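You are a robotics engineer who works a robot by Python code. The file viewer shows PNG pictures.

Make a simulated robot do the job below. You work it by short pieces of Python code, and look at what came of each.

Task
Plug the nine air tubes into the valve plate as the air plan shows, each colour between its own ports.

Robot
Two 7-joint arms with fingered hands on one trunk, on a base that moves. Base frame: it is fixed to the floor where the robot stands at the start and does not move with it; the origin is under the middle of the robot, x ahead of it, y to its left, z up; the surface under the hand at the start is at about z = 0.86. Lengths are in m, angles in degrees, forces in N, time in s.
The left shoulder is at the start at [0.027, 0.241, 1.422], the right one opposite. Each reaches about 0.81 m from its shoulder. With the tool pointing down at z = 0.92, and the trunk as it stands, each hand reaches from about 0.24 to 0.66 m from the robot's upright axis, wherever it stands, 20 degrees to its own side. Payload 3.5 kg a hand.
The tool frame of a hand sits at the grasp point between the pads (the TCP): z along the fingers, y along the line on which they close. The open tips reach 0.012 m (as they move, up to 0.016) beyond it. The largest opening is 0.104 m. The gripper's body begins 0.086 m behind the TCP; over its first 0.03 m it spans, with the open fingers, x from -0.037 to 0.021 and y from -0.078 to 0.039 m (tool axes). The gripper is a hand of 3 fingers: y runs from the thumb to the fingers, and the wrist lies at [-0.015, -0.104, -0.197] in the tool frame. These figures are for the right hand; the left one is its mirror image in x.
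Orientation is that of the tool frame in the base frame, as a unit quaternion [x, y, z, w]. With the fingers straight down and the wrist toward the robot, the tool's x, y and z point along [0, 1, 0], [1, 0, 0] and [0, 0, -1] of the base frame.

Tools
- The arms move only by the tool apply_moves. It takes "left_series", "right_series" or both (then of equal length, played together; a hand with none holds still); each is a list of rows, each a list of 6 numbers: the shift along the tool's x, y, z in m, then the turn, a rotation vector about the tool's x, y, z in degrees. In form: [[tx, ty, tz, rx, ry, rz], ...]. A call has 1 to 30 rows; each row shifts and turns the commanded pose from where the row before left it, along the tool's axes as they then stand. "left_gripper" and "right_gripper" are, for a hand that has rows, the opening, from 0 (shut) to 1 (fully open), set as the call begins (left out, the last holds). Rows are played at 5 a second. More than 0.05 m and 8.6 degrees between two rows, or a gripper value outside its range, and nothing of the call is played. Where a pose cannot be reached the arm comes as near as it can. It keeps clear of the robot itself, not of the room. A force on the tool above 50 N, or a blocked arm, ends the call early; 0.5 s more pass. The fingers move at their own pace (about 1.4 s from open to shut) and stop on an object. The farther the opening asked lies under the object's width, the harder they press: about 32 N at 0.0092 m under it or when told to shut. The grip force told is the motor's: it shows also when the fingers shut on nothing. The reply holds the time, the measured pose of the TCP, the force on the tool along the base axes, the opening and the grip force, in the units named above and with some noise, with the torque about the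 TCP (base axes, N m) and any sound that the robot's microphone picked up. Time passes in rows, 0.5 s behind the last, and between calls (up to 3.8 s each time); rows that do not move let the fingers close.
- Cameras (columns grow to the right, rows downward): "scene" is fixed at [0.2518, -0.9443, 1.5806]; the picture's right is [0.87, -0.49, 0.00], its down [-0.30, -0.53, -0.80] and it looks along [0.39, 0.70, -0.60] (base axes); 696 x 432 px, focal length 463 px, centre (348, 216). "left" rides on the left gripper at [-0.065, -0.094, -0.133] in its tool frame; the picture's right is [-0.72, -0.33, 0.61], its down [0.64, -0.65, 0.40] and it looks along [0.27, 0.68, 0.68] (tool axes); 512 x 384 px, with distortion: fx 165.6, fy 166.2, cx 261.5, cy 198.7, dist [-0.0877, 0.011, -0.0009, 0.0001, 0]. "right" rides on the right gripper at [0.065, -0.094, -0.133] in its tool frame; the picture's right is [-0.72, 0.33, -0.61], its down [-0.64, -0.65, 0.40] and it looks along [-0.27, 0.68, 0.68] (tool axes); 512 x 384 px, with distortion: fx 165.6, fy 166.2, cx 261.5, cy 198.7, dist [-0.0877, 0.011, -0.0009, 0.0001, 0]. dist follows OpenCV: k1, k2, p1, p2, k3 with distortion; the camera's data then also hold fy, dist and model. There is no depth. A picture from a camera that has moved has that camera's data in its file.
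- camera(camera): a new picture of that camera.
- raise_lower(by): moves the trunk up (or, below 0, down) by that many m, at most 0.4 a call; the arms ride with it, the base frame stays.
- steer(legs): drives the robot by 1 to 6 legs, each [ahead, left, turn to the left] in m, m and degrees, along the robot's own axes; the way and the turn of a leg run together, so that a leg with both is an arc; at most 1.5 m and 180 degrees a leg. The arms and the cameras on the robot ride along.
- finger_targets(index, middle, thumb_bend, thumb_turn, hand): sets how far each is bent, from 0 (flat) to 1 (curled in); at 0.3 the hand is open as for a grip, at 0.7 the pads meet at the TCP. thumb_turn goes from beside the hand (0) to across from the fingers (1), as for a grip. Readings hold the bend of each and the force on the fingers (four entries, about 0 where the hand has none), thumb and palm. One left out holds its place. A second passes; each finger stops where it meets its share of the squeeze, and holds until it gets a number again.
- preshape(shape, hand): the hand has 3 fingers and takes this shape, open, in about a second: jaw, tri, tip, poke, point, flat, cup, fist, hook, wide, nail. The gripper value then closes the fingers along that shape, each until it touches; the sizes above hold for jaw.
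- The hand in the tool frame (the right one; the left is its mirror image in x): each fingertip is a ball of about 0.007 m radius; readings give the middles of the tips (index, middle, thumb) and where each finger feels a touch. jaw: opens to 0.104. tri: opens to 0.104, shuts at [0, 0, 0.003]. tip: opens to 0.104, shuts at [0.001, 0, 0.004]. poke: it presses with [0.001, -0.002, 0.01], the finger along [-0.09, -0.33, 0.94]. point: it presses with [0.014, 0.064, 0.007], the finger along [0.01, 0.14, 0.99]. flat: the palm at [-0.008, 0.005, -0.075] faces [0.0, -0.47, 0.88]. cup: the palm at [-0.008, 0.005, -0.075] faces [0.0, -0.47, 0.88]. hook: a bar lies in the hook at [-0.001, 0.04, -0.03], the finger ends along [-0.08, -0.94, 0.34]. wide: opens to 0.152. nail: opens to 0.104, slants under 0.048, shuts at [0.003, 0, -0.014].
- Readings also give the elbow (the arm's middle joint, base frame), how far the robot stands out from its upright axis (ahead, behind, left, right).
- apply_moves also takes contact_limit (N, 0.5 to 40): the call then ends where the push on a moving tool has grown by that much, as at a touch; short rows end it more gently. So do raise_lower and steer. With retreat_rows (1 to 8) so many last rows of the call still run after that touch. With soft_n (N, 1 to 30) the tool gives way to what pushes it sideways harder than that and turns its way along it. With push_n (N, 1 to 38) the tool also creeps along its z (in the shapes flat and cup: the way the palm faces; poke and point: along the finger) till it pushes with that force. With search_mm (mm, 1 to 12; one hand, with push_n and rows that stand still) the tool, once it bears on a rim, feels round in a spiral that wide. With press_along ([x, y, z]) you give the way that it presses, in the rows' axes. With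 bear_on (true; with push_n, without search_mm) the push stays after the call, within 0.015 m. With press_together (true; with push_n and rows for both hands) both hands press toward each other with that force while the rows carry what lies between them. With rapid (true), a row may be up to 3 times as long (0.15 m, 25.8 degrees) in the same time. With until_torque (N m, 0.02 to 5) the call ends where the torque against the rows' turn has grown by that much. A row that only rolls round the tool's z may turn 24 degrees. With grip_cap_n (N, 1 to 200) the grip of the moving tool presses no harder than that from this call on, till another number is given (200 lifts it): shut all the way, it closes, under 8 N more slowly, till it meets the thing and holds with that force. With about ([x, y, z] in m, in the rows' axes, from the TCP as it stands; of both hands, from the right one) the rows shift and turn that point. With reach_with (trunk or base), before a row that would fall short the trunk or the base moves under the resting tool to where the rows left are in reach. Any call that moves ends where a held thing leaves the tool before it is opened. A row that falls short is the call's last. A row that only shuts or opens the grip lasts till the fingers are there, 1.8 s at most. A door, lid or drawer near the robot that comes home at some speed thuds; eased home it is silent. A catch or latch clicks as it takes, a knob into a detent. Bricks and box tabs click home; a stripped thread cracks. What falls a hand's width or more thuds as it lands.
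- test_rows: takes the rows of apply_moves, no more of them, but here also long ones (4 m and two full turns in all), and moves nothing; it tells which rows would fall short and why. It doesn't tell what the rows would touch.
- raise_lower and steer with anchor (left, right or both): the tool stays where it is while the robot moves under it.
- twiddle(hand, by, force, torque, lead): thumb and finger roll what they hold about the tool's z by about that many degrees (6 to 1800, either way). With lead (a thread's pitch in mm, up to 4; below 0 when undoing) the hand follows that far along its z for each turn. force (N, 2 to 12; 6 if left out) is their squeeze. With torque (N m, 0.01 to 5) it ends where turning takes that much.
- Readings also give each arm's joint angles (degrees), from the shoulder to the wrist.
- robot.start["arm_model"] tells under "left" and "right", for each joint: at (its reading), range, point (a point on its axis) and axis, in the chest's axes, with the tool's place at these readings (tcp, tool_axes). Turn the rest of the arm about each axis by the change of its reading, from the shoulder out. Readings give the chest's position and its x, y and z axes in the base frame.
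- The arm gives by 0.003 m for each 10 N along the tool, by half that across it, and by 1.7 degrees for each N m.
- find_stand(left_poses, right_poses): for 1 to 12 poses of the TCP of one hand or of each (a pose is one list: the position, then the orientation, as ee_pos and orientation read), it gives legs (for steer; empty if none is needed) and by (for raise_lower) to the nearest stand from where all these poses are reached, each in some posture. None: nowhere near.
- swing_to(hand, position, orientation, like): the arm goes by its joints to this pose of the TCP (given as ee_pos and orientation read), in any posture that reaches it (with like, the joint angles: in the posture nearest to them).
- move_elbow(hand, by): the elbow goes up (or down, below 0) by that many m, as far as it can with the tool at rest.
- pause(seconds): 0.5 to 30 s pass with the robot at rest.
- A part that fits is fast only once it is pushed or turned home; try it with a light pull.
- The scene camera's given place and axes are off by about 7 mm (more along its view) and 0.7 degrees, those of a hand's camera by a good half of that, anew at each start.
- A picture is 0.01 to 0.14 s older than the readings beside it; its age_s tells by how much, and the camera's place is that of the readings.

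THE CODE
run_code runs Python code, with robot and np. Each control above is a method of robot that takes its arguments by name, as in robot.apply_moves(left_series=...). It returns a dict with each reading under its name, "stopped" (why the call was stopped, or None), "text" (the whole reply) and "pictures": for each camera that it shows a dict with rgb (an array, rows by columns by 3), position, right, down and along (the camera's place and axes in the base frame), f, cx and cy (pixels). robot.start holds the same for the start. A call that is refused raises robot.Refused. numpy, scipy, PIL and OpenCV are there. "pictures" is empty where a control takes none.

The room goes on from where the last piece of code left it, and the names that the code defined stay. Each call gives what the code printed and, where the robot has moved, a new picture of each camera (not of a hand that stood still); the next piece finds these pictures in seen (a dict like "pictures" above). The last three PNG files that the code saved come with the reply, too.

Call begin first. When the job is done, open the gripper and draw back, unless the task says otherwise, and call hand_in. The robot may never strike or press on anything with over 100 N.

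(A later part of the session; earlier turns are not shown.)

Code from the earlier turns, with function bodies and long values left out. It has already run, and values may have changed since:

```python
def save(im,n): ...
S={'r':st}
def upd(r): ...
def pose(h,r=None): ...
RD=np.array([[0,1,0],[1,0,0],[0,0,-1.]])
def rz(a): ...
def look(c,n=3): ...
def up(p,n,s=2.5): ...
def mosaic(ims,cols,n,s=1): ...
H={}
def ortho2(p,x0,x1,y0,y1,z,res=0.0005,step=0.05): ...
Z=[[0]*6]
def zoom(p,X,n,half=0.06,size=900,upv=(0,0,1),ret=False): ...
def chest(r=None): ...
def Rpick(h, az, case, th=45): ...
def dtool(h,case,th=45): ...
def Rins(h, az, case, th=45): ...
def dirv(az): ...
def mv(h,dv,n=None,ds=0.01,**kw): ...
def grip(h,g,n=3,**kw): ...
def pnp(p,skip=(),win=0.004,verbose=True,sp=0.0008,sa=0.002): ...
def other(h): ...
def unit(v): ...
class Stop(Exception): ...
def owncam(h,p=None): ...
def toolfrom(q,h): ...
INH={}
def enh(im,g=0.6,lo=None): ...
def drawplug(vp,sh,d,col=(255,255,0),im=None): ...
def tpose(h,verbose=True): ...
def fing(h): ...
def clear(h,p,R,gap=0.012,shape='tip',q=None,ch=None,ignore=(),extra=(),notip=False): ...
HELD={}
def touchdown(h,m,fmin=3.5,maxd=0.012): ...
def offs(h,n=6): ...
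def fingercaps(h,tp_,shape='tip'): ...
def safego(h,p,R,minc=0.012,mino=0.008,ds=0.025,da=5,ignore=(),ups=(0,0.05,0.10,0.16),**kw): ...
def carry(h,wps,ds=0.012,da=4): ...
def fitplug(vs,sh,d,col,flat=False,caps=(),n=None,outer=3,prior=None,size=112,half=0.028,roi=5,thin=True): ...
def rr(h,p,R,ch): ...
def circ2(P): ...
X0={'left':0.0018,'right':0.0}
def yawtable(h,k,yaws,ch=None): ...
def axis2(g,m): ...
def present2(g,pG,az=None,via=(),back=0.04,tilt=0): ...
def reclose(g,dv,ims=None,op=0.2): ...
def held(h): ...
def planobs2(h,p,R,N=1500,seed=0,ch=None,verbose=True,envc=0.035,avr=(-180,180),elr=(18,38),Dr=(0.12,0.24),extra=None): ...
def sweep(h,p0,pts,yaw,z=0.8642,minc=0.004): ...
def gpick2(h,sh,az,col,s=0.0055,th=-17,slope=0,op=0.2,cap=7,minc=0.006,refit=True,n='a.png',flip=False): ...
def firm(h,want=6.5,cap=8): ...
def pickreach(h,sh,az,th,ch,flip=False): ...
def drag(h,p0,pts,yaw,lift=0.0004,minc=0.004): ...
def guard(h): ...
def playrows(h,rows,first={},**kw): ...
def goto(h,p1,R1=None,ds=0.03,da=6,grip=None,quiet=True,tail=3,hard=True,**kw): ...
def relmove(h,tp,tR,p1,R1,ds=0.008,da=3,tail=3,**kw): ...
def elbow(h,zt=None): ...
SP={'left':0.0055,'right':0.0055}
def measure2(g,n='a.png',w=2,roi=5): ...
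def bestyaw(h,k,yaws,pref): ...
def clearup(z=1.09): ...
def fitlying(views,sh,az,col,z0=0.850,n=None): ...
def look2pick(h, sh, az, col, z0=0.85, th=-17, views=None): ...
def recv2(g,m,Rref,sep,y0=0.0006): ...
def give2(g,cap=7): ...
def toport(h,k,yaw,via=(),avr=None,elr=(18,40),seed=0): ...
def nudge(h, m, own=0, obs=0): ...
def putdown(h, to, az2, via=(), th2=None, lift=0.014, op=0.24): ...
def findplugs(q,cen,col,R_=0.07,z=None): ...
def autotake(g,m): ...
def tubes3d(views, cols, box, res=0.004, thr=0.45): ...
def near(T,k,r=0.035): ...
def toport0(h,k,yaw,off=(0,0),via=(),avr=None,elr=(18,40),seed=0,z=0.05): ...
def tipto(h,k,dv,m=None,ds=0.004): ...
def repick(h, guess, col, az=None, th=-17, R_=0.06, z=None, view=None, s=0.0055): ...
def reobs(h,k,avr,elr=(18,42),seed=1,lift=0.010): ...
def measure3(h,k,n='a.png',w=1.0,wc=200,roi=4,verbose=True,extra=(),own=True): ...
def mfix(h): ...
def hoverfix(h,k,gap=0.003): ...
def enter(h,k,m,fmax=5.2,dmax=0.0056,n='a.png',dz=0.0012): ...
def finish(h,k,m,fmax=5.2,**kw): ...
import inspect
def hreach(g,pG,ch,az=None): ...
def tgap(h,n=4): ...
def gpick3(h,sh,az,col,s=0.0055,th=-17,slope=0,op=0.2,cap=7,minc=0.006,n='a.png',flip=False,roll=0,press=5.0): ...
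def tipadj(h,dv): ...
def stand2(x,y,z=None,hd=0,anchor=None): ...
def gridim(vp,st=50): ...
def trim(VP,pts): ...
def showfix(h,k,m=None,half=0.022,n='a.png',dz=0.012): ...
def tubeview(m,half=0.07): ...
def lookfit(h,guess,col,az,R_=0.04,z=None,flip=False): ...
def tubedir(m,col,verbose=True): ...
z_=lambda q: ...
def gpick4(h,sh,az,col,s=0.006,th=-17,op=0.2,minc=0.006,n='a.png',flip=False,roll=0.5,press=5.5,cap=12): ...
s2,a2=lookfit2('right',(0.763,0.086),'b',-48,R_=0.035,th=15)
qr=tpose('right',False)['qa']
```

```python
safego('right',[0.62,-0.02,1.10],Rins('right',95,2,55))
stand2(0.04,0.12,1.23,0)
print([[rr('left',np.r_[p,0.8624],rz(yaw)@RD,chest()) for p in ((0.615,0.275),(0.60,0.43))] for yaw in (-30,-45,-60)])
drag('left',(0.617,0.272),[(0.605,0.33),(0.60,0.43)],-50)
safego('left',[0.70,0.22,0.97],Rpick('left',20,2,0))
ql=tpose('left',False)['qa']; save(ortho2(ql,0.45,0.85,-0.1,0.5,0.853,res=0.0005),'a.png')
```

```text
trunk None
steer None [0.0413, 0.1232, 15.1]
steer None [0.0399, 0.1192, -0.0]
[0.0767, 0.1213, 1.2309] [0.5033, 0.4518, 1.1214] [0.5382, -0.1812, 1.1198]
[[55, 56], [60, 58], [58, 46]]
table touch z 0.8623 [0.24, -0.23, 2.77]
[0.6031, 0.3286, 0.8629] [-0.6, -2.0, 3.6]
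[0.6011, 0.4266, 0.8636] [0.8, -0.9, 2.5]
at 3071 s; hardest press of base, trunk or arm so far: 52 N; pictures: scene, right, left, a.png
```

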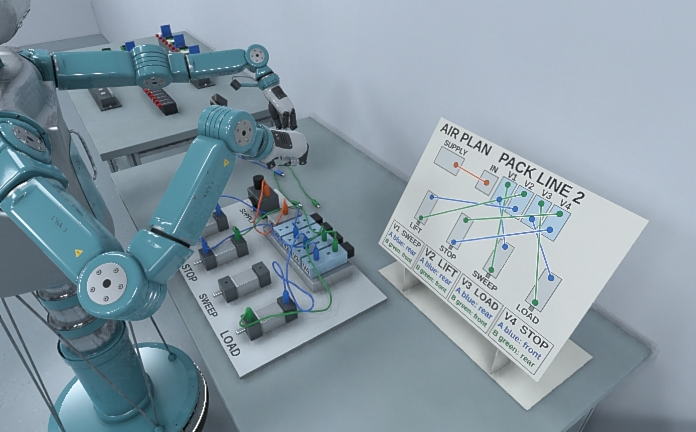

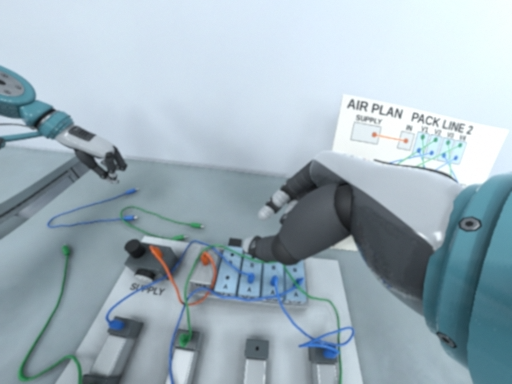

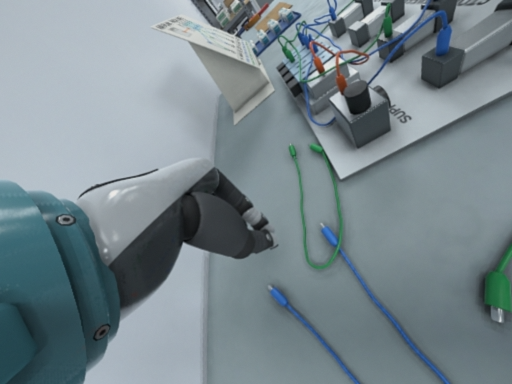

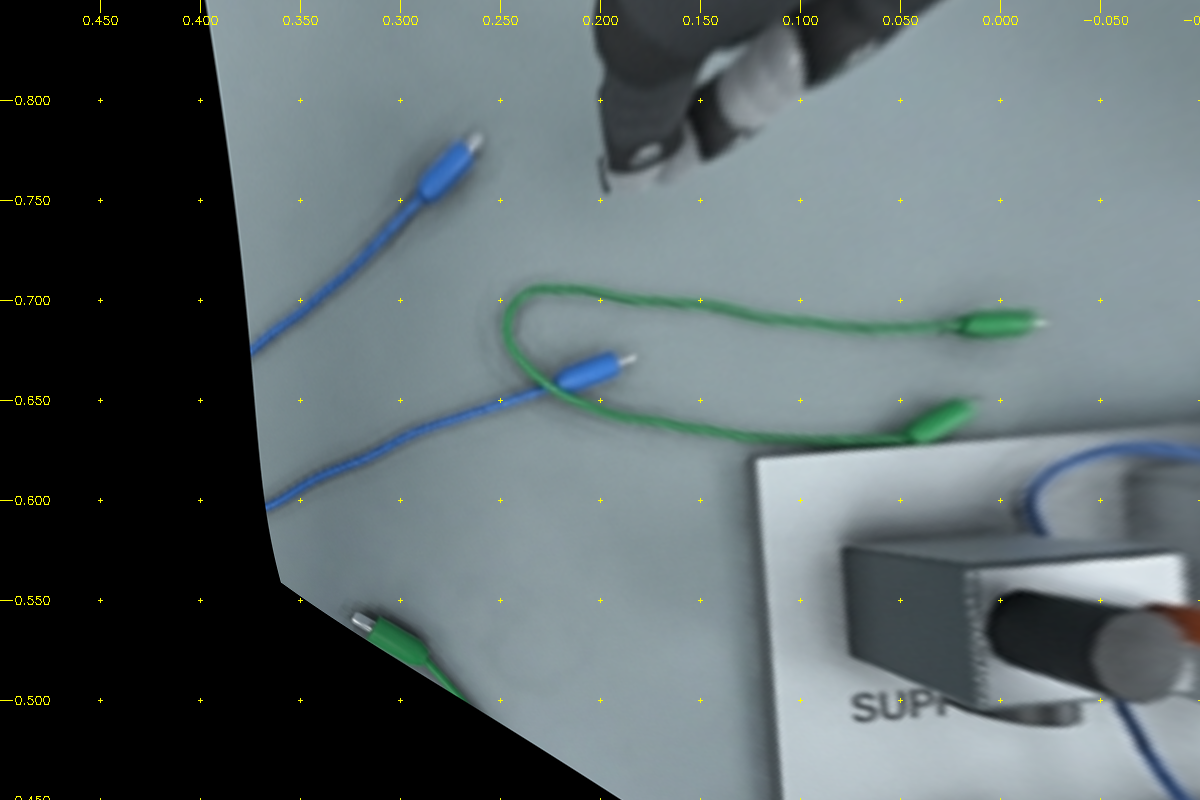

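```python
safego('left',[0.55,0.30,1.11],Rins('left',-90,2,60))
stand2(0.05,0.05,1.23,0)
s2,a2=lookfit('right',(0.688,-0.018),'g',-90,R_=0.03)
for th in (-17,-25,-32): print(th,clear('right',np.r_[s2[:2]-0.006*dirv(a2)[:2],0.8624],Rpick('right',a2,2,th),0.024,ignore=('table',)))
```

```text
steer None [0.0523, 0.0505, -0.3]
[0.0858, 0.0488, 1.2311] [0.5607, 0.2307, 1.1101] [0.5484, -0.2515, 1.1174]
pnp 0 [([0.689, -0.009, 0.856], -77, 192)]
[ 0.6858 -0.005   0.8562] -88.1 0.07
-17 (20.7, 'f', 'plate')
-25 (20.0, 'f', 'plate')
-32 (19.2, 'palm', 'valves')
at 3086 s; hardest press of base, trunk or arm so far: 52 N; pictures: scene, right, left, b.png
```

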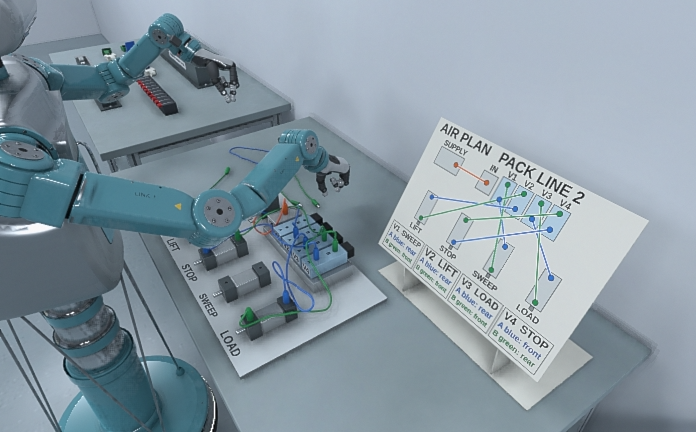

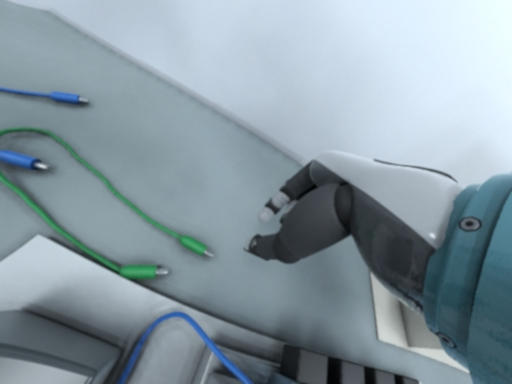

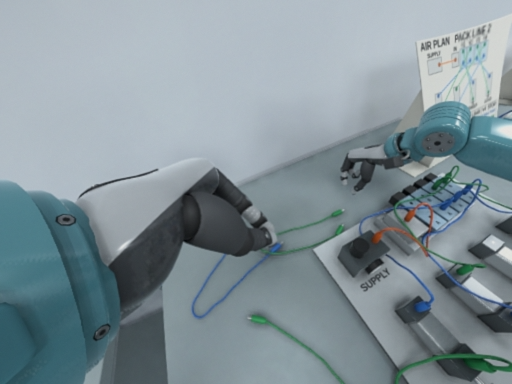

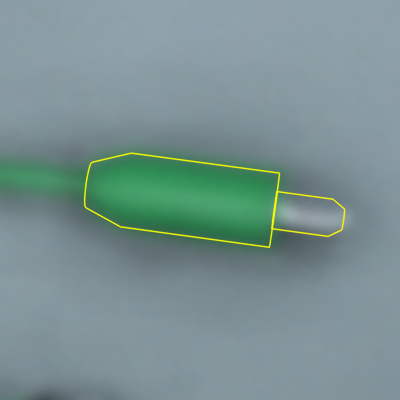

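```python
g=gpick4('right',s2,a2,'g',th=-32,s=0.006)
offs('right',10)
```

```text
touch True [0.8 1.2 1.7] [2.1, 0.1, 0.1, 0.1, 1.8, 0.1] [-0.5, 0.0, 3.2]
pressed 1 [3.4, 0.1, 0.0, 0.0, 7.4, 0.0] [-0.62, -0.34, 5.97]
closed [11.1, 0.1, 0.0, 0.0, 15.4, 0.0] [-1.77, -0.33, 5.54]
tips=[[0.0016, 0.0092, 0.0043], [-0.0086, -0.002, -0.0577], [-0.0007, -0.0133, 0.0027]] ff=[5.7, 0.0, 0.0, 0.0, 5.9, 0.0] g=5.9 w=0.0045 F=[0.4, -0.2, -0.2]
contact offset mm (index,thumb) [0.6 2. ] plug offset ~2.6 gap 22.3 Tn [4.7 4.6] Cn [4.  2.6] Ty [ 5.5 -6.3] [5.7, 0.0, 0.0, 0.0, 5.4, 0.0]
gap,force (21.8, 5.4)
contact offset mm (index,thumb) [1.4 1.7] plug offset ~3.1 gap 21.8 Tn [5.  4.2] Cn [3.6 2.5] Ty [ 5.2 -6.7] [5.6, 0.1, 0.1, 0.1, 5.5, 0.0]
at 3122 s; hardest press of base, trunk or arm so far: 52 N; pictures: scene, right, a.png
```

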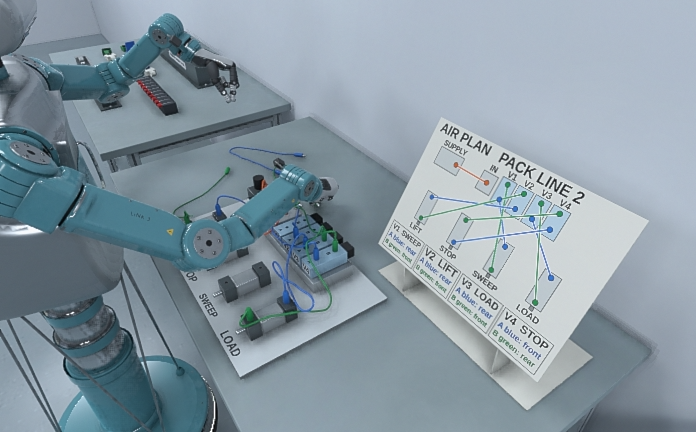

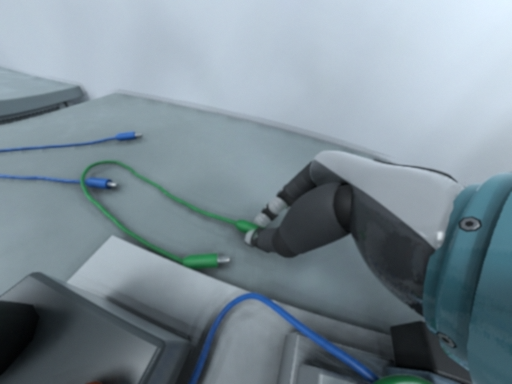

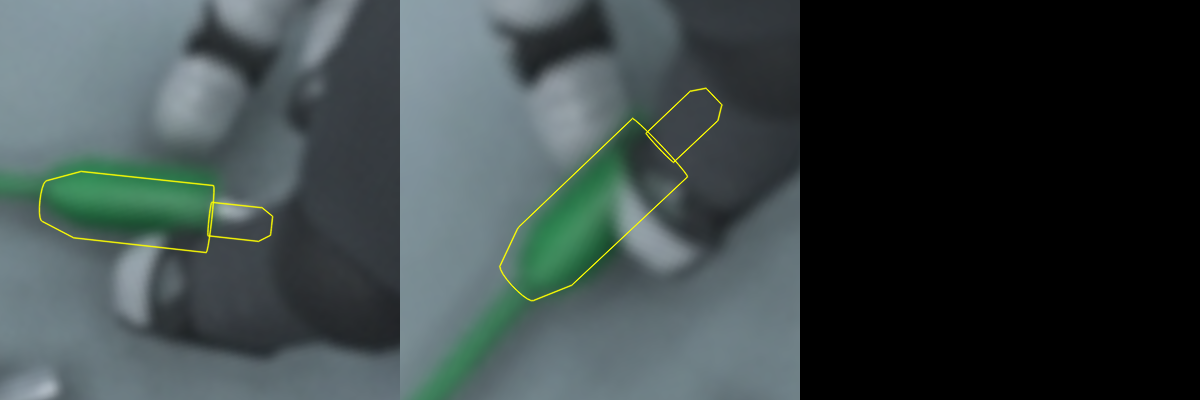

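```python
putdown('right',(0.725,-0.03),-88,lift=0.012)
s2,a2=lookfit('right',(0.725,-0.03),'g',-88,R_=0.035)
PBN=np.array([0.0028,-0.0005,-0.0138])
def gpickN(h,sh,az,col,s=0.006,th=-8,op=0.22,minc=0.004,n='a.png',cap=5,press=3):
    sh=np.array(sh,float); dvv=dirv(az); R=Rpick(h,az,2,th); pb=PBN*[1 if h=='right' else -1,1,1]+[X0[h],0,0]
    p=sh+[0,0,0.0012]-s*dvv-R@pb
    safego(h,p+[0,0,0.05],R,minc=minc)
    if S['r'][h+'_shape']!='nail': upd(robot.preshape(shape='nail',hand=h))
    grip(h,op,6,grip_cap_n=200); ims=[]; print(S['r'][h+'_fingertips'])
    m=tpose(h,False); relmove(h,m['tp'],m['tR'],p+[0,0,0.016],R)
    m=tpose(h,False); relmove(h,m['tp'],m['tR'],p+[0,0,0.006],R,tail=2,ds=0.004)
    ok=touchdown(h,m,fmin=2.5,maxd=0.014); m=tpose(h,False); print('touch',ok,np.round((m['tp']-p)*1e3,1),S['r'][h+'_finger forces'],S['r'][h+'_force'],S['r'].get(h+'_touch'))
    ims.append(drawplug(zoom(m['qa'],sh,None,0.035,400),sh,dvv)); mosaic(ims,3,n)
    if m['tp'][2]-p[2]>0.0045 or not ok: raise Stop('stopped high')
    r=upd(robot.apply_moves(**{h+'_series':Z*8,h+'_gripper':0.0},grip_cap_n=cap,push_n=press)); print('closed',fing(h),r.get(h+'_touch'))
    ims.append(drawplug(zoom(tpose(h,False)['qa'],sh,None,0.035,400),sh,dvv))
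    mv(h,[0,0,0.012],ds=0.004); print(fing(h),S['r'].get(h+'_touch'))
    d=dtool(h,2,th); INH[h]=(pb+s*d+[0,0,0.001],d); HELD[h]=dict(case=2,th=th,col=col)
    ims.append(drawplug(zoom(owncam(h),pb-0.008*d,None,0.03,400,upv=(0,0,-1)),*INH[h])); mosaic(ims,3,n)
    if not held(h): raise Stop('not held')
    offs(h,6)
gpickN('right',s2,a2,'g')
```

```text
carried [5.4, 0.0, 0.1, 0.1, 5.4, 0.0] [0.1, 0.8, -1.4]
pnp 0 [([0.723, -0.016, 0.856], -72, 191)]
[ 0.7208 -0.011   0.8562] -80.4 0.07
[[0.0021, 0.0191, -0.0133], [-0.0086, -0.0045, -0.0484], [0.0026, -0.0195, -0.0148]]
touch True [ 0.4 -0.6 -1.5] [0.6, 0.1, 0.0, 0.0, 4.4, 0.0] [-0.8, -0.1, 5.1] [[0.002, 0.0188, -0.0073], None, [-0.0016, -0.022, -0.0084]]
closed tips=[[0.0031, 0.0098, -0.0145], [-0.0091, -0.0044, -0.0555], [0.003, -0.0129, -0.0164]] ff=[6.1, 0.1, 0.0, 0.0, 5.9, 0.0] g=4.8 w=0.009 F=[0.1, -0.4, 3.1] [[0.0034, 0.0066, -0.0119], None, [0.0016, -0.0074, -0.0137]]
tips=[[0.0031, 0.0098, -0.0145], [-0.0082, -0.0025, -0.057], [0.0026, -0.013, -0.016]] ff=[4.1, 0.0, 0.1, 0.0, 4.2, 0.0] g=5.1 w=0.0084 F=[-0.4, -0.6, -1.1] [[0.0038, 0.0047, -0.0141], None, [0.0031, -0.0063, -0.0151]]
contact offset mm (index,thumb) [0.4 0.5] plug offset ~0.9 gap 22.5 Tn [-13.6 -14.6] Cn [-14.  -15.1] Ty [ 4.9 -7.5] [4.7, 0.0, 0.0, 0.0, 4.6, 0.1]
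at 3166 s; hardest press of base, trunk or arm so far: 52 N; pictures: scene, right, b.png, a.png
```

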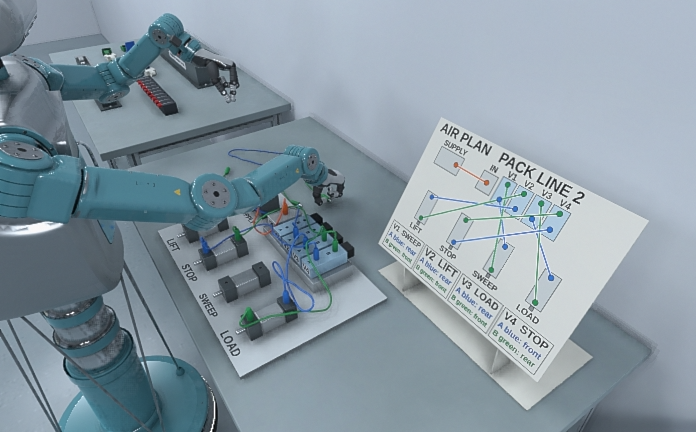

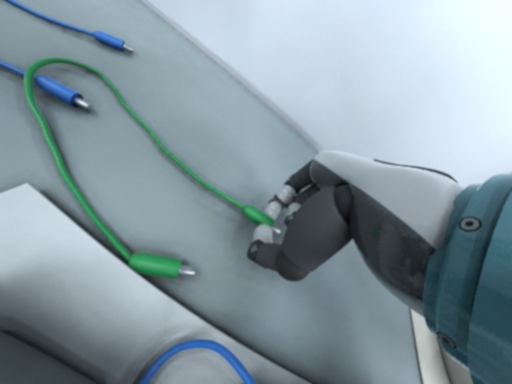

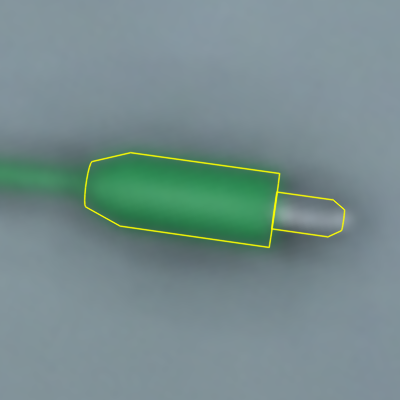

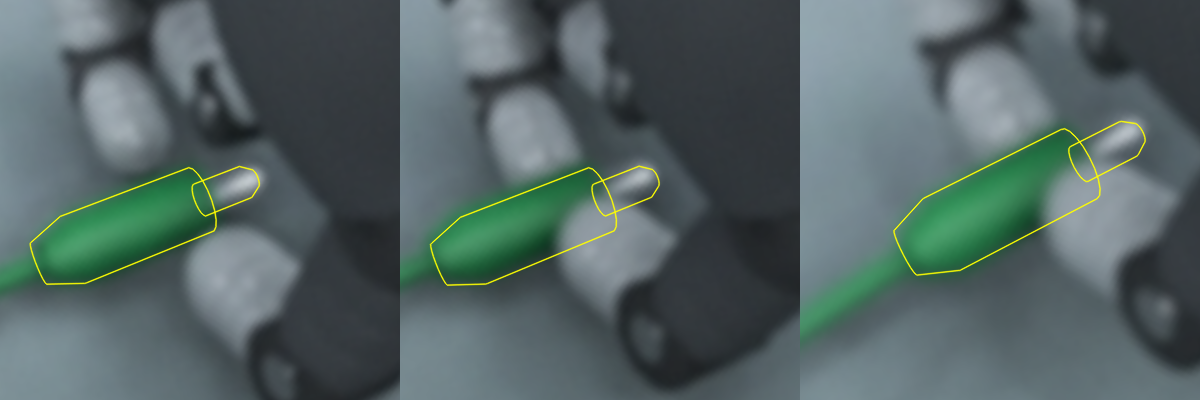

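```python
grip('right',0.0,4,grip_cap_n=8); print(fing('right')); offs('right',6)
def capsN(h):
    I,M,T=np.array(S['r'][h+'_fingertips'])
    return [(I,I+[0,0.016,-0.014],0.007),(T,T+[0,-0.022,-0.008],0.008),(T+[0,-0.022,-0.008],T+[0,-0.040,-0.035],0.0105)]
def pinpt(g): return np.mean(np.array(S['r'][g+'_fingertips'])[[0,2]],0)+[X0[g],0,0]
def measure2(g,n='a.png',w=2,roi=5):
    h=other(g); col=HELD[g]['col']; nail=S['r'][g+'_shape']=='nail'; o0=0.0008 if nail else 0.002
    qa,_=pnp(look(g,4),verbose=False); qb,_=pnp(look(h,4),verbose=False)
    tp,tR=toolfrom(qa,g); rp,rR=toolfrom(qb,h)
    gc=capsN(g) if nail else fingercaps(g,S['r'][g+'_fingertips'])
    caps=[(tp+tR@(A+[X0[g],0,0]),tp+tR@(B+[X0[g],0,0]),r) for A,B,r in gc]+[(rp+rR@(A+[X0[h],0,0]),rp+rR@(B+[X0[h],0,0]),r) for A,B,r in fingercaps(h,S['r'][h+'_fingertips'],'tri')]
    d0_=INH[g][1]; dw=tR@d0_; dn=tR@dtool(g,HELD[g]['case'],HELD[g]['th'])
    pin=tp+tR@pinpt(g); y=tR[:,1]; sp=HELD[g].get('s',SP[g])
    nr=unit(tR[:,2]-(tR[:,2]@dw)*dw); sw=pin+sp*dw+o0*nr
    def pr(s,d):
        a=s-sp*d-pin
        return np.r_[np.repeat((d-dn)*w*0.3,25),np.repeat((d@y)*10,25),np.repeat((a@y-0.0005)*400,25),np.repeat(a@d*(250 if nail else 700),25),np.repeat((a@nr-o0)*250,25)]
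    sh,d,rms,_=fitplug([qa,qb],sw,dw,col,caps=caps,prior=pr,roi=roi)
    INH[g]=(tR.T@(sh-tp),tR.T@d); c=sh-0.0195*d
    print('pnp',qa['npnp'],qb['npnp'],'rms %.2f'%rms,'giver frame',np.round(INH[g][0]*1e3,1),np.round(INH[g][1],3),'s %.1f off %.1f'%((sh-pin)@d*1e3,(sh-sp*d-pin)@nr*1e3),'| in receiver',np.round(rR.T@(c-rp)*1e3,1),np.round(rR.T@d,3))
    ims=[drawplug(zoom(q,sh-0.014*d,None,0.04,400),sh,d) for q in(qa,qb)]
    if n: mosaic(ims,2,n)
    return dict(sh=sh,d=d,tp=rp,tR=rR,gp=tp,gR=tR,qa=qa,qb=qb,rms=rms,ims=ims)
def present3(g,pG,az=None,via=(),back=0.05,tilt=0):
    h=other(g); sg=1 if g=='right' else -1; az=103*sg if az is None else az
    RG=Rins(g,az,2,tilt); pG=np.array(pG,float)
    if S['r'][h+'_shape']!='tri': upd(robot.preshape(shape='tri',hand=h))
    grip(h,0.3,grip_cap_n=200)
    carry(g,list(via)+[(pG,RG)],ds=0.01,da=3.5)
    d=RG@dtool(g,2,HELD[g]['th']-5); Rref=rz(az+180)@RD; y=unit(Rref[:,1]-(Rref[:,1]@d)*d); R=np.stack([np.cross(y,d),y,d],1)
    p=pG+RG@pinpt(g)-0.018*d
    safego(h,p-0.08*d,R); goto(h,p-back*d,R,ds=0.01)
    m=measure2(g,w=2,roi=7); m['Rref']=Rref; print(fing(g)); return m
HELD['right']['s']=0.006; print(SP)
R0=pose('right')[1]
carry('right',[(np.array([0.725,-0.02,0.90]),R0),(np.array([0.72,-0.04,0.99]),Rpick('right',-85,2,0))],ds=0.008)
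stand2(0.05,-0.08,1.25,0,anchor='right'); offs('right',4)
```

```text
tips=[[0.0031, 0.0103, -0.0146], [-0.0078, -0.0023, -0.0585], [0.0027, -0.013, -0.0154]] ff=[7.4, 0.0, 0.0, 0.1, 7.4, 0.1] g=7.6 w=0.0075 F=[-0.6, -0.3, 0.2]
contact offset mm (index,thumb) [0.9 0.7] plug offset ~1.6 gap 23.7 Tn [-14.  -15.1] Cn [-14.9 -15.8] Ty [ 4.8 -7.9] [7.3, 0.0, 0.0, 0.0, 7.4, 0.0]
{'left': 0.0055, 'right': 0.0055}
carried [7.2, 0.1, 0.0, 0.0, 6.9, 0.0] [-0.2, -0.1, -0.3]
trunk None
steer None [0.0451, -0.0772, -0.3]
[0.0797, -0.0786, 1.2504] [0.5596, 0.1035, 1.1301] [0.7197, -0.0387, 0.9905]
contact offset mm (index,thumb) [-0.4  1.9] plug offset ~1.5 gap 22.7 Tn [-13.4 -13.3] Cn [-13.  -15.2] Ty [ 4.9 -7.9] [7.0, 0.1, 0.1, 0.1, 6.4, 0.1]
at 3185 s; hardest press of base, trunk or arm so far: 52 N; pictures: scene, right, left
```

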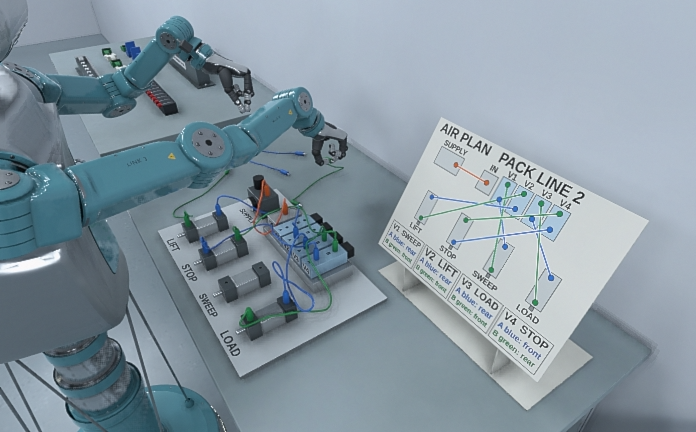

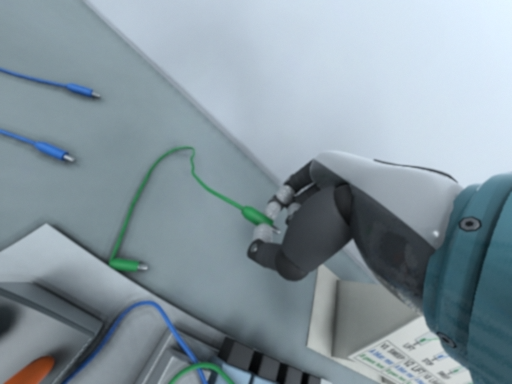

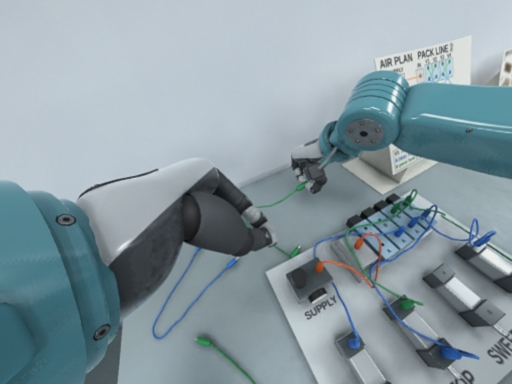

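```python
m=present3('right',[0.635,-0.08,1.055],az=108,via=[(np.array([0.68,-0.06,1.04]),Rins('right',100,2,50))],back=0.055)
offs('right',4); tubeview(m); tubedir(m,'g')
```

```text
carried [8.2, 0.1, 0.0, 0.0, 7.5, 0.0] [0.5, -0.4, 0.4]
pnp 0 12 rms 0.16 giver frame [ -1.7  -0.1 -12.9] [-0.937  0.003 -0.35 ] s 5.8 off 4.0 | in receiver [ 5.3 -3.4 59.6] [0.003 0.132 0.991]
tips=[[0.0031, 0.0082, -0.0145], [-0.0078, -0.0023, -0.0585], [0.0021, -0.0128, -0.0149]] ff=[7.6, 0.0, 0.0, 0.0, 7.1, 0.0] g=8.1 w=0.0068 F=[0.5, -0.2, -1.3]
contact offset mm (index,thumb) [1.5 2.3] plug offset ~3.8 gap 21.1 Tn [-13.3 -13. ] Cn [-14.8 -15.3] Ty [ 4.1 -8.4] [6.9, 0.0, 0.0, 0.0, 6.6, 0.0]
r,height,angle from thumb (+ = toward tool +x) [(12, -5, 45, 488), (20, -13, 31, 475), (28, -14, 24, 148), (36, 35, -14, 23), (45, 36, -14, 23)]
at 3206 s; hardest press of base, trunk or arm so far: 52 N; pictures: scene, right, left, a.png, b.png
```

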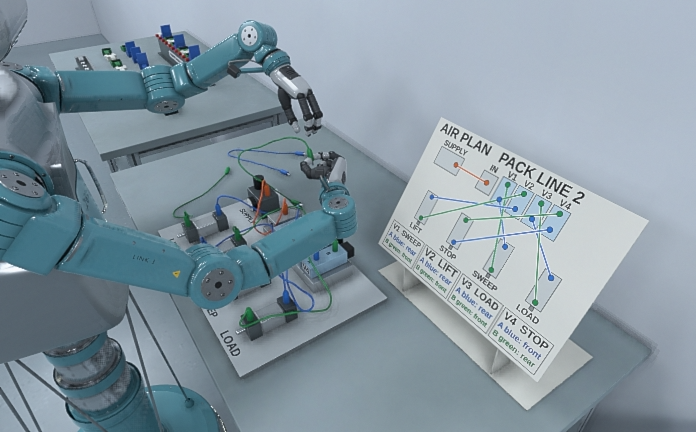

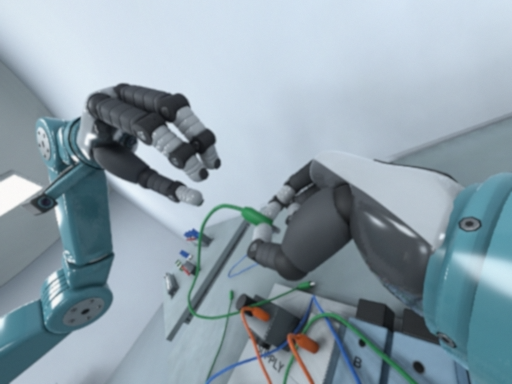

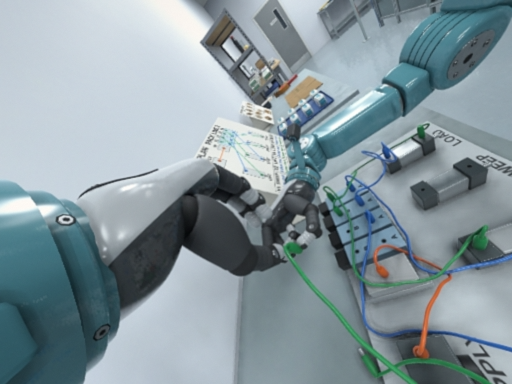

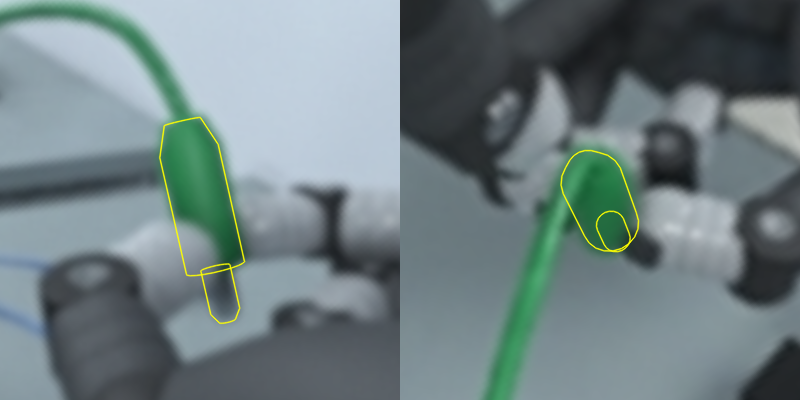

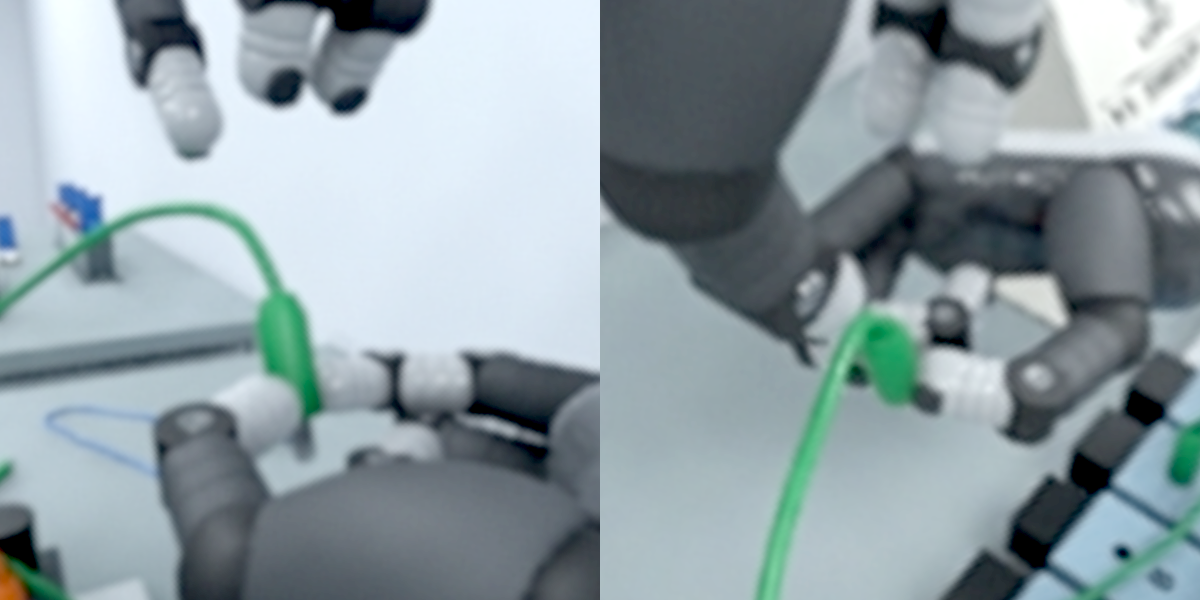

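```python
m['Rref']=rz(-15)@m['Rref']
ok=autotake('right',m)
```

```text
pnp 0 13 rms 0.20 giver frame [ -1.5   0.2 -10.8] [-0.979  0.03  -0.204] s 6.7 off 5.4 | in receiver [ 5.2  1.9 34.1] [ 0.    -0.157  0.988]
at [ 0.5 -0.1 -0.2] ff [0.0, 0.0, 0.0, 0.0, 0.0, 0.0] [6.7, 0.1, 0.0, 0.0, 6.0, 0.0]
recv tips=[[-0.0084, 0.0052, 0.0041], [0.0086, 0.008, 0.0042], [-0.0002, -0.0122, 0.0036]] ff=[1.3, 3.4, 0.1, 0.0, 3.5, 0.0] g=3.2 w=0.0015 F=[-0.3, -0.2, 0.9] [ 1.3 -0.8 11.5]
giver tips=[[0.0041, 0.0092, -0.0129], [-0.0078, -0.0023, -0.0585], [0.0032, -0.0133, -0.0149]] ff=[6.6, 0.1, 0.1, 0.0, 6.1, 0.1] g=7.8 w=0.0062 F=[-0.2, 0.7, -1.2]
grip ok [ 1.3 -0.8 11.5] 0.5
at 3217 s; hardest press of base, trunk or arm so far: 52 N; pictures: scene, left, a.png
```

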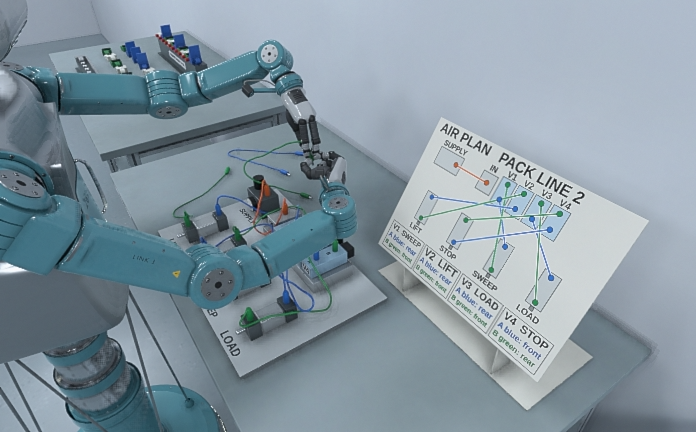

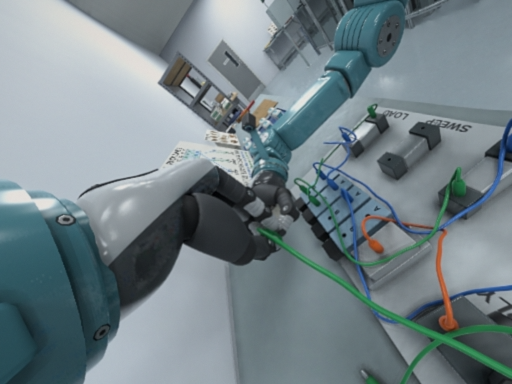

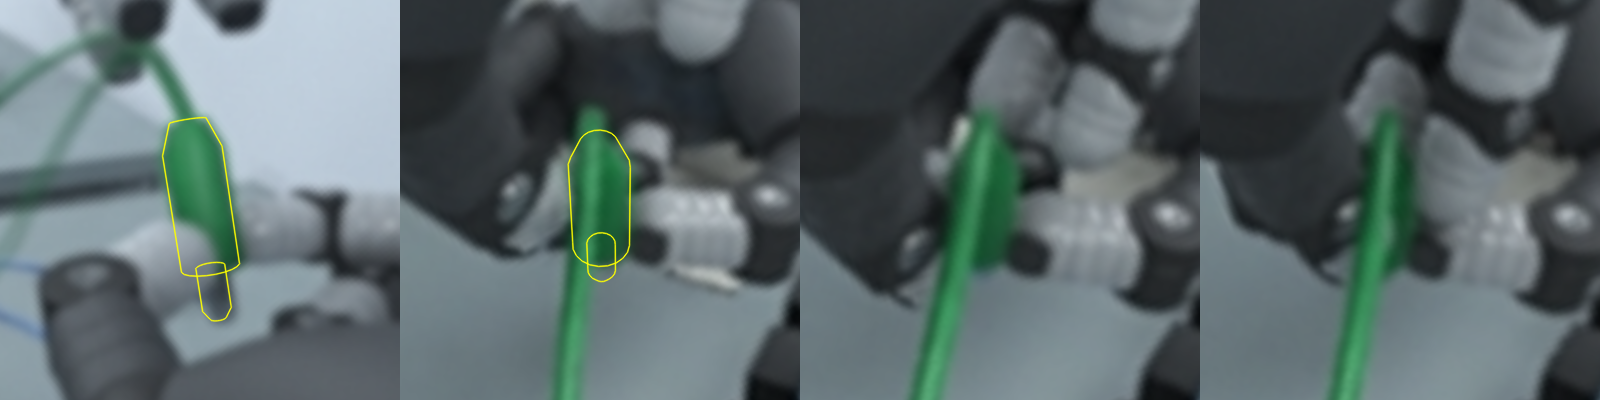

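```python
def give3(g,cap=7):
    h=other(g); sg=1 if g=='right' else -1
    grip(h,0.0,3,grip_cap_n=6)
    grip(g,0.26,4,grip_cap_n=200)
    upd(robot.apply_moves(**{g+'_series':[[-0.002*sg,0,-0.008,0,0,0]]*2+[[0,0,-0.01,0,0,0]]*5}))
    grip(h,0.0,2,grip_cap_n=cap)
    c=circ2(S['r'][h+'_fingertips']); print('recv',fing(h),c)
    INH[h]=(np.array([X0[h]+c[0]*1e-3,c[1]*1e-3-0.0005,0.024]),np.array([0,0,1.])); HELD[h]=dict(case=0,th=90,col=HELD[g]['col']); HELD.pop(g)
    if not held(h): raise Stop('lost')
    p_,R_=pose(g); goto(g,p_-0.02*R_[:,2]+[0,0,0.04],R_,tail=0,hard=False)
    upd(robot.preshape(shape='tip',hand=g)); grip(g,0.2,2)
give3('right')
safego('right',[0.56,-0.30,1.12],Rins('right',90,2,45))
qr=look('right',2); up(qr,'a.png',2)
```

```text
recv tips=[[-0.0084, 0.0052, 0.0041], [0.0093, 0.0078, 0.0058], [-0.0002, -0.0122, 0.0036]] ff=[1.9, 3.6, 0.0, 0.1, 5.4, 0.0] g=5.3 w=0.0015 F=[0.1, 0.5, 0.6] [ 1.5 -0.8 11.6]
at 3229 s; hardest press of base, trunk or arm so far: 52 N; pictures: scene, right, a.png
```

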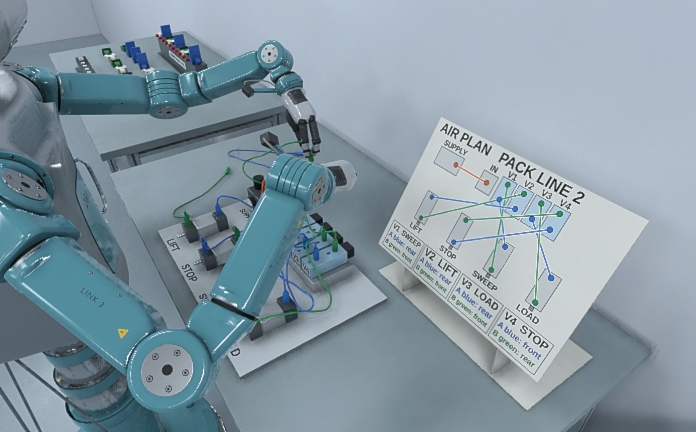

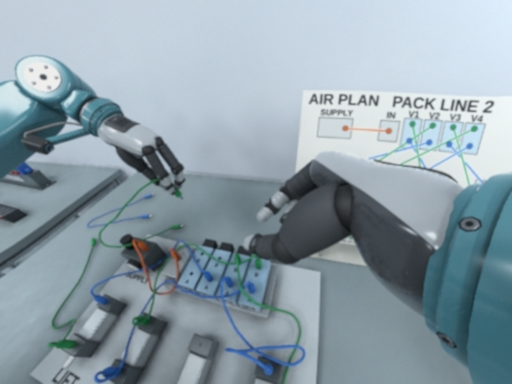

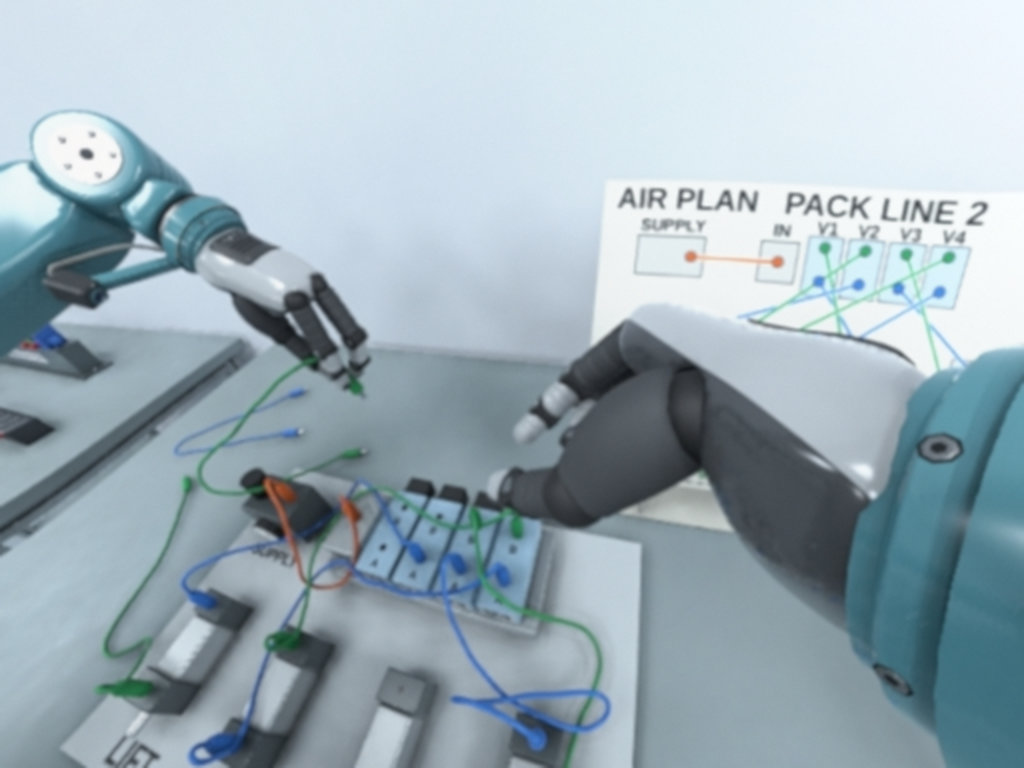

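```python
h='left';k='V1B'
stand2(0.04,-0.19,1.25,0,anchor='both')
print(yawtable(h,k,range(-105,-29,15)))
m=toport0(h,k,-80,via=[(np.array([0.66,-0.12,1.06]),rz(-88)@RD)],avr=(10,140),z=0.085)
mosaic([enh(zoom(q,H[k]+[0,0,0.02],None,0.07,600)['rgb']) for q in (m['qa'],m['qb'])],2,'b.png')
T=tubes3d([m['qa'],m['qb']],['g','b'],((0.55,0.65),(-0.18,-0.07),(0.922,0.965)),res=0.002); near(T,k)
```

```text
steer None [0.0395, -0.1884, -0.4]
[0.0748, -0.1885, 1.2507] [0.6344, -0.0859, 1.0776] [0.5616, -0.2961, 1.1205]
[(-105, 32, 8.4, 'valves'), (-90, 39, 8.4, 'valves'), (-75, 48, 8.4, 'valves'), (-60, 51, 8.4, 'valves'), (-45, 50, 8.4, 'valves'), (-30, 46, 8.4, 'valves')]
obs score 0.438 av 65 (own -46) el 25 D 0.215 nf 10 margin 47 [ 0.6647 -0.2541  0.9678] [ 0.59 -0.19 -0.79] 40
carried [1.4, 5.6, 0.1, 0.1, 6.5, 0.0] [-0.1, -0.6, 0.5]
pnp 12 5 d [ 0.145  0.166 -0.975] rms 0.138 inhand [ 4.5 -1.7 24.8] [ 0.172 -0.136  0.976] circ [ 1.8 -0.8 11. ] tip-hole [-0.7  4.  49.5]
V1B g [[3, -2, 14], [9, 2, 2], [3, -12, 4], [-1, -14, 20], [11, 16, 2], [-1, -24, 10], [-7, -28, 24]]
V1B b [[-15, 8, 6], [-7, 20, 2], [-23, -4, 8], [-27, -16, 2], [-1, 32, 6], [-31, -12, 18], [-17, 30, 38]]
at 3243 s; hardest press of base, trunk or arm so far: 52 N; pictures: scene, right, left, a.png, b.png
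```

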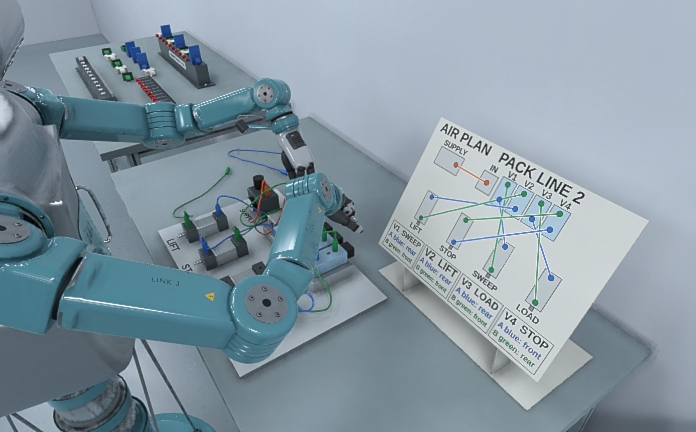

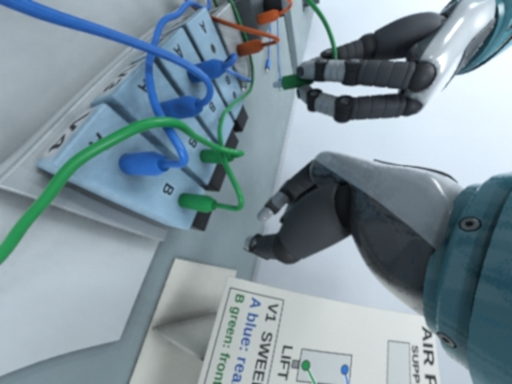

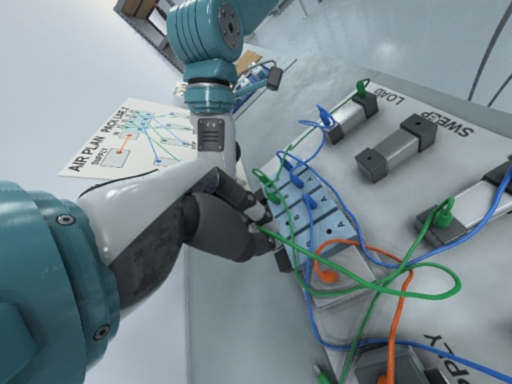

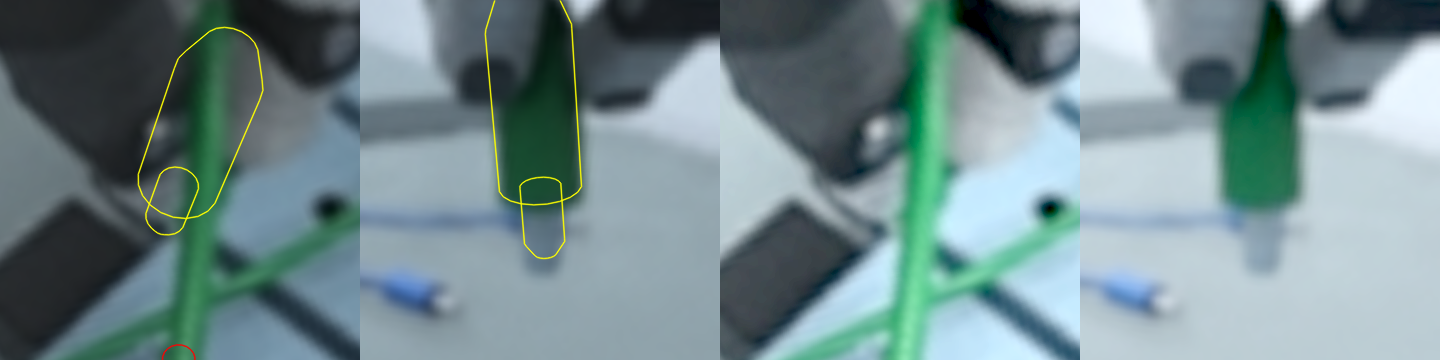

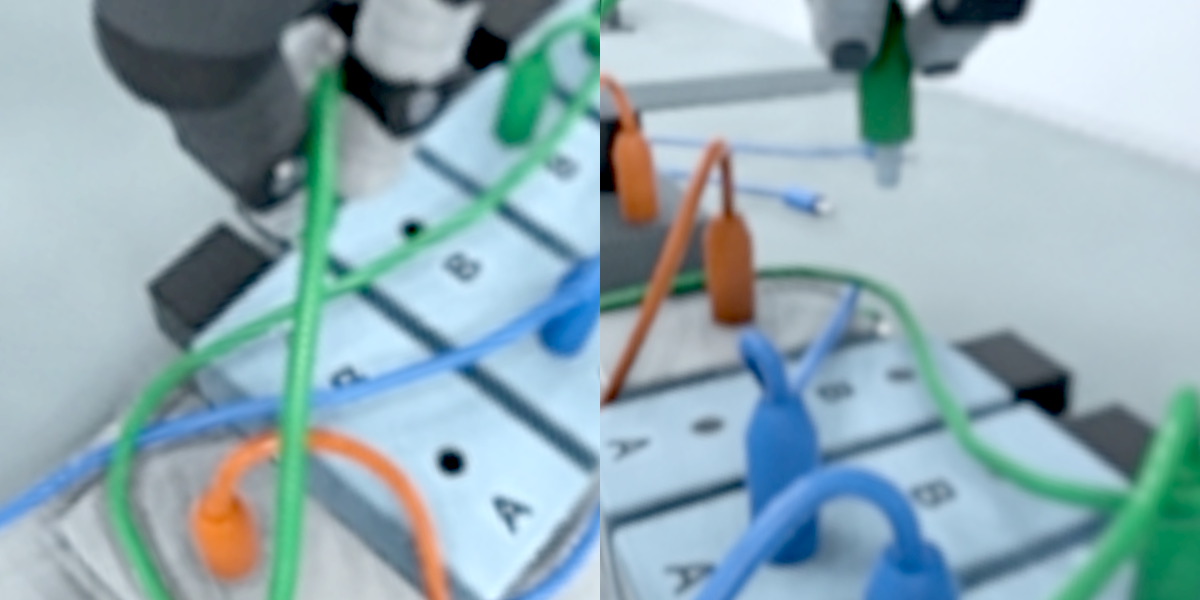

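```python
OB1=toolfrom(m['qb'],'right'); PL0=pose('left')
carry('left',[(PL0[0]+[0.0,0.0,0.05],PL0[1]),(PL0[0]+[0.01,0.085,0.085],PL0[1])])
R=rz(75)@RD; off=R@[X0['right'],-0.001,0]
pa=H[k]+[-0.013,-0.017,0.0145]-off; pb_=H[k]+[0.030,0.004,0.0145]-off
print(clear('right',pa,R,0.002,ignore=('valves',)),clear('right',pb_,R,0.002,ignore=('valves',)),rr('right',pa,R,chest()))
grip('right',0.0,4,grip_cap_n=4)
safego('right',pa+[0,0,0.06],R,minc=0.004)
qr=tpose('right',False)['qa']; ql=tpose('left',False)['qa']; print(qr['npnp'],ql['npnp'])
T=tubes3d([qr,m['qa'],m['qb']],['g','b'],((0.55,0.65),(-0.19,-0.07),(0.922,0.965)),res=0.002); near(T,k)
mosaic([enh(zoom(q,H[k]+[0,0,0.01],None,0.06,600)['rgb']) for q in (qr,ql)],2,'a.png')
```

```text
carried [2.2, 6.2, 0.0, 0.0, 6.3, 0.0] [0.6, -0.5, 0.1]
(13.7, 'f', 'V2A') (27.6, 'tip', 'in') 28
10 16
V1B g [[3, -2, 14], [9, 2, 2], [3, -12, 4], [-1, -14, 20], [13, 16, 2], [-1, -24, 10], [-7, -28, 26]]
V1B b [[-15, 8, 6], [-7, 20, 2], [-23, -4, 8], [-27, -16, 2], [-1, 32, 6], [-31, -12, 18]]
at 3254 s; hardest press of base, trunk or arm so far: 52 N; pictures: scene, right, left, a.png
```

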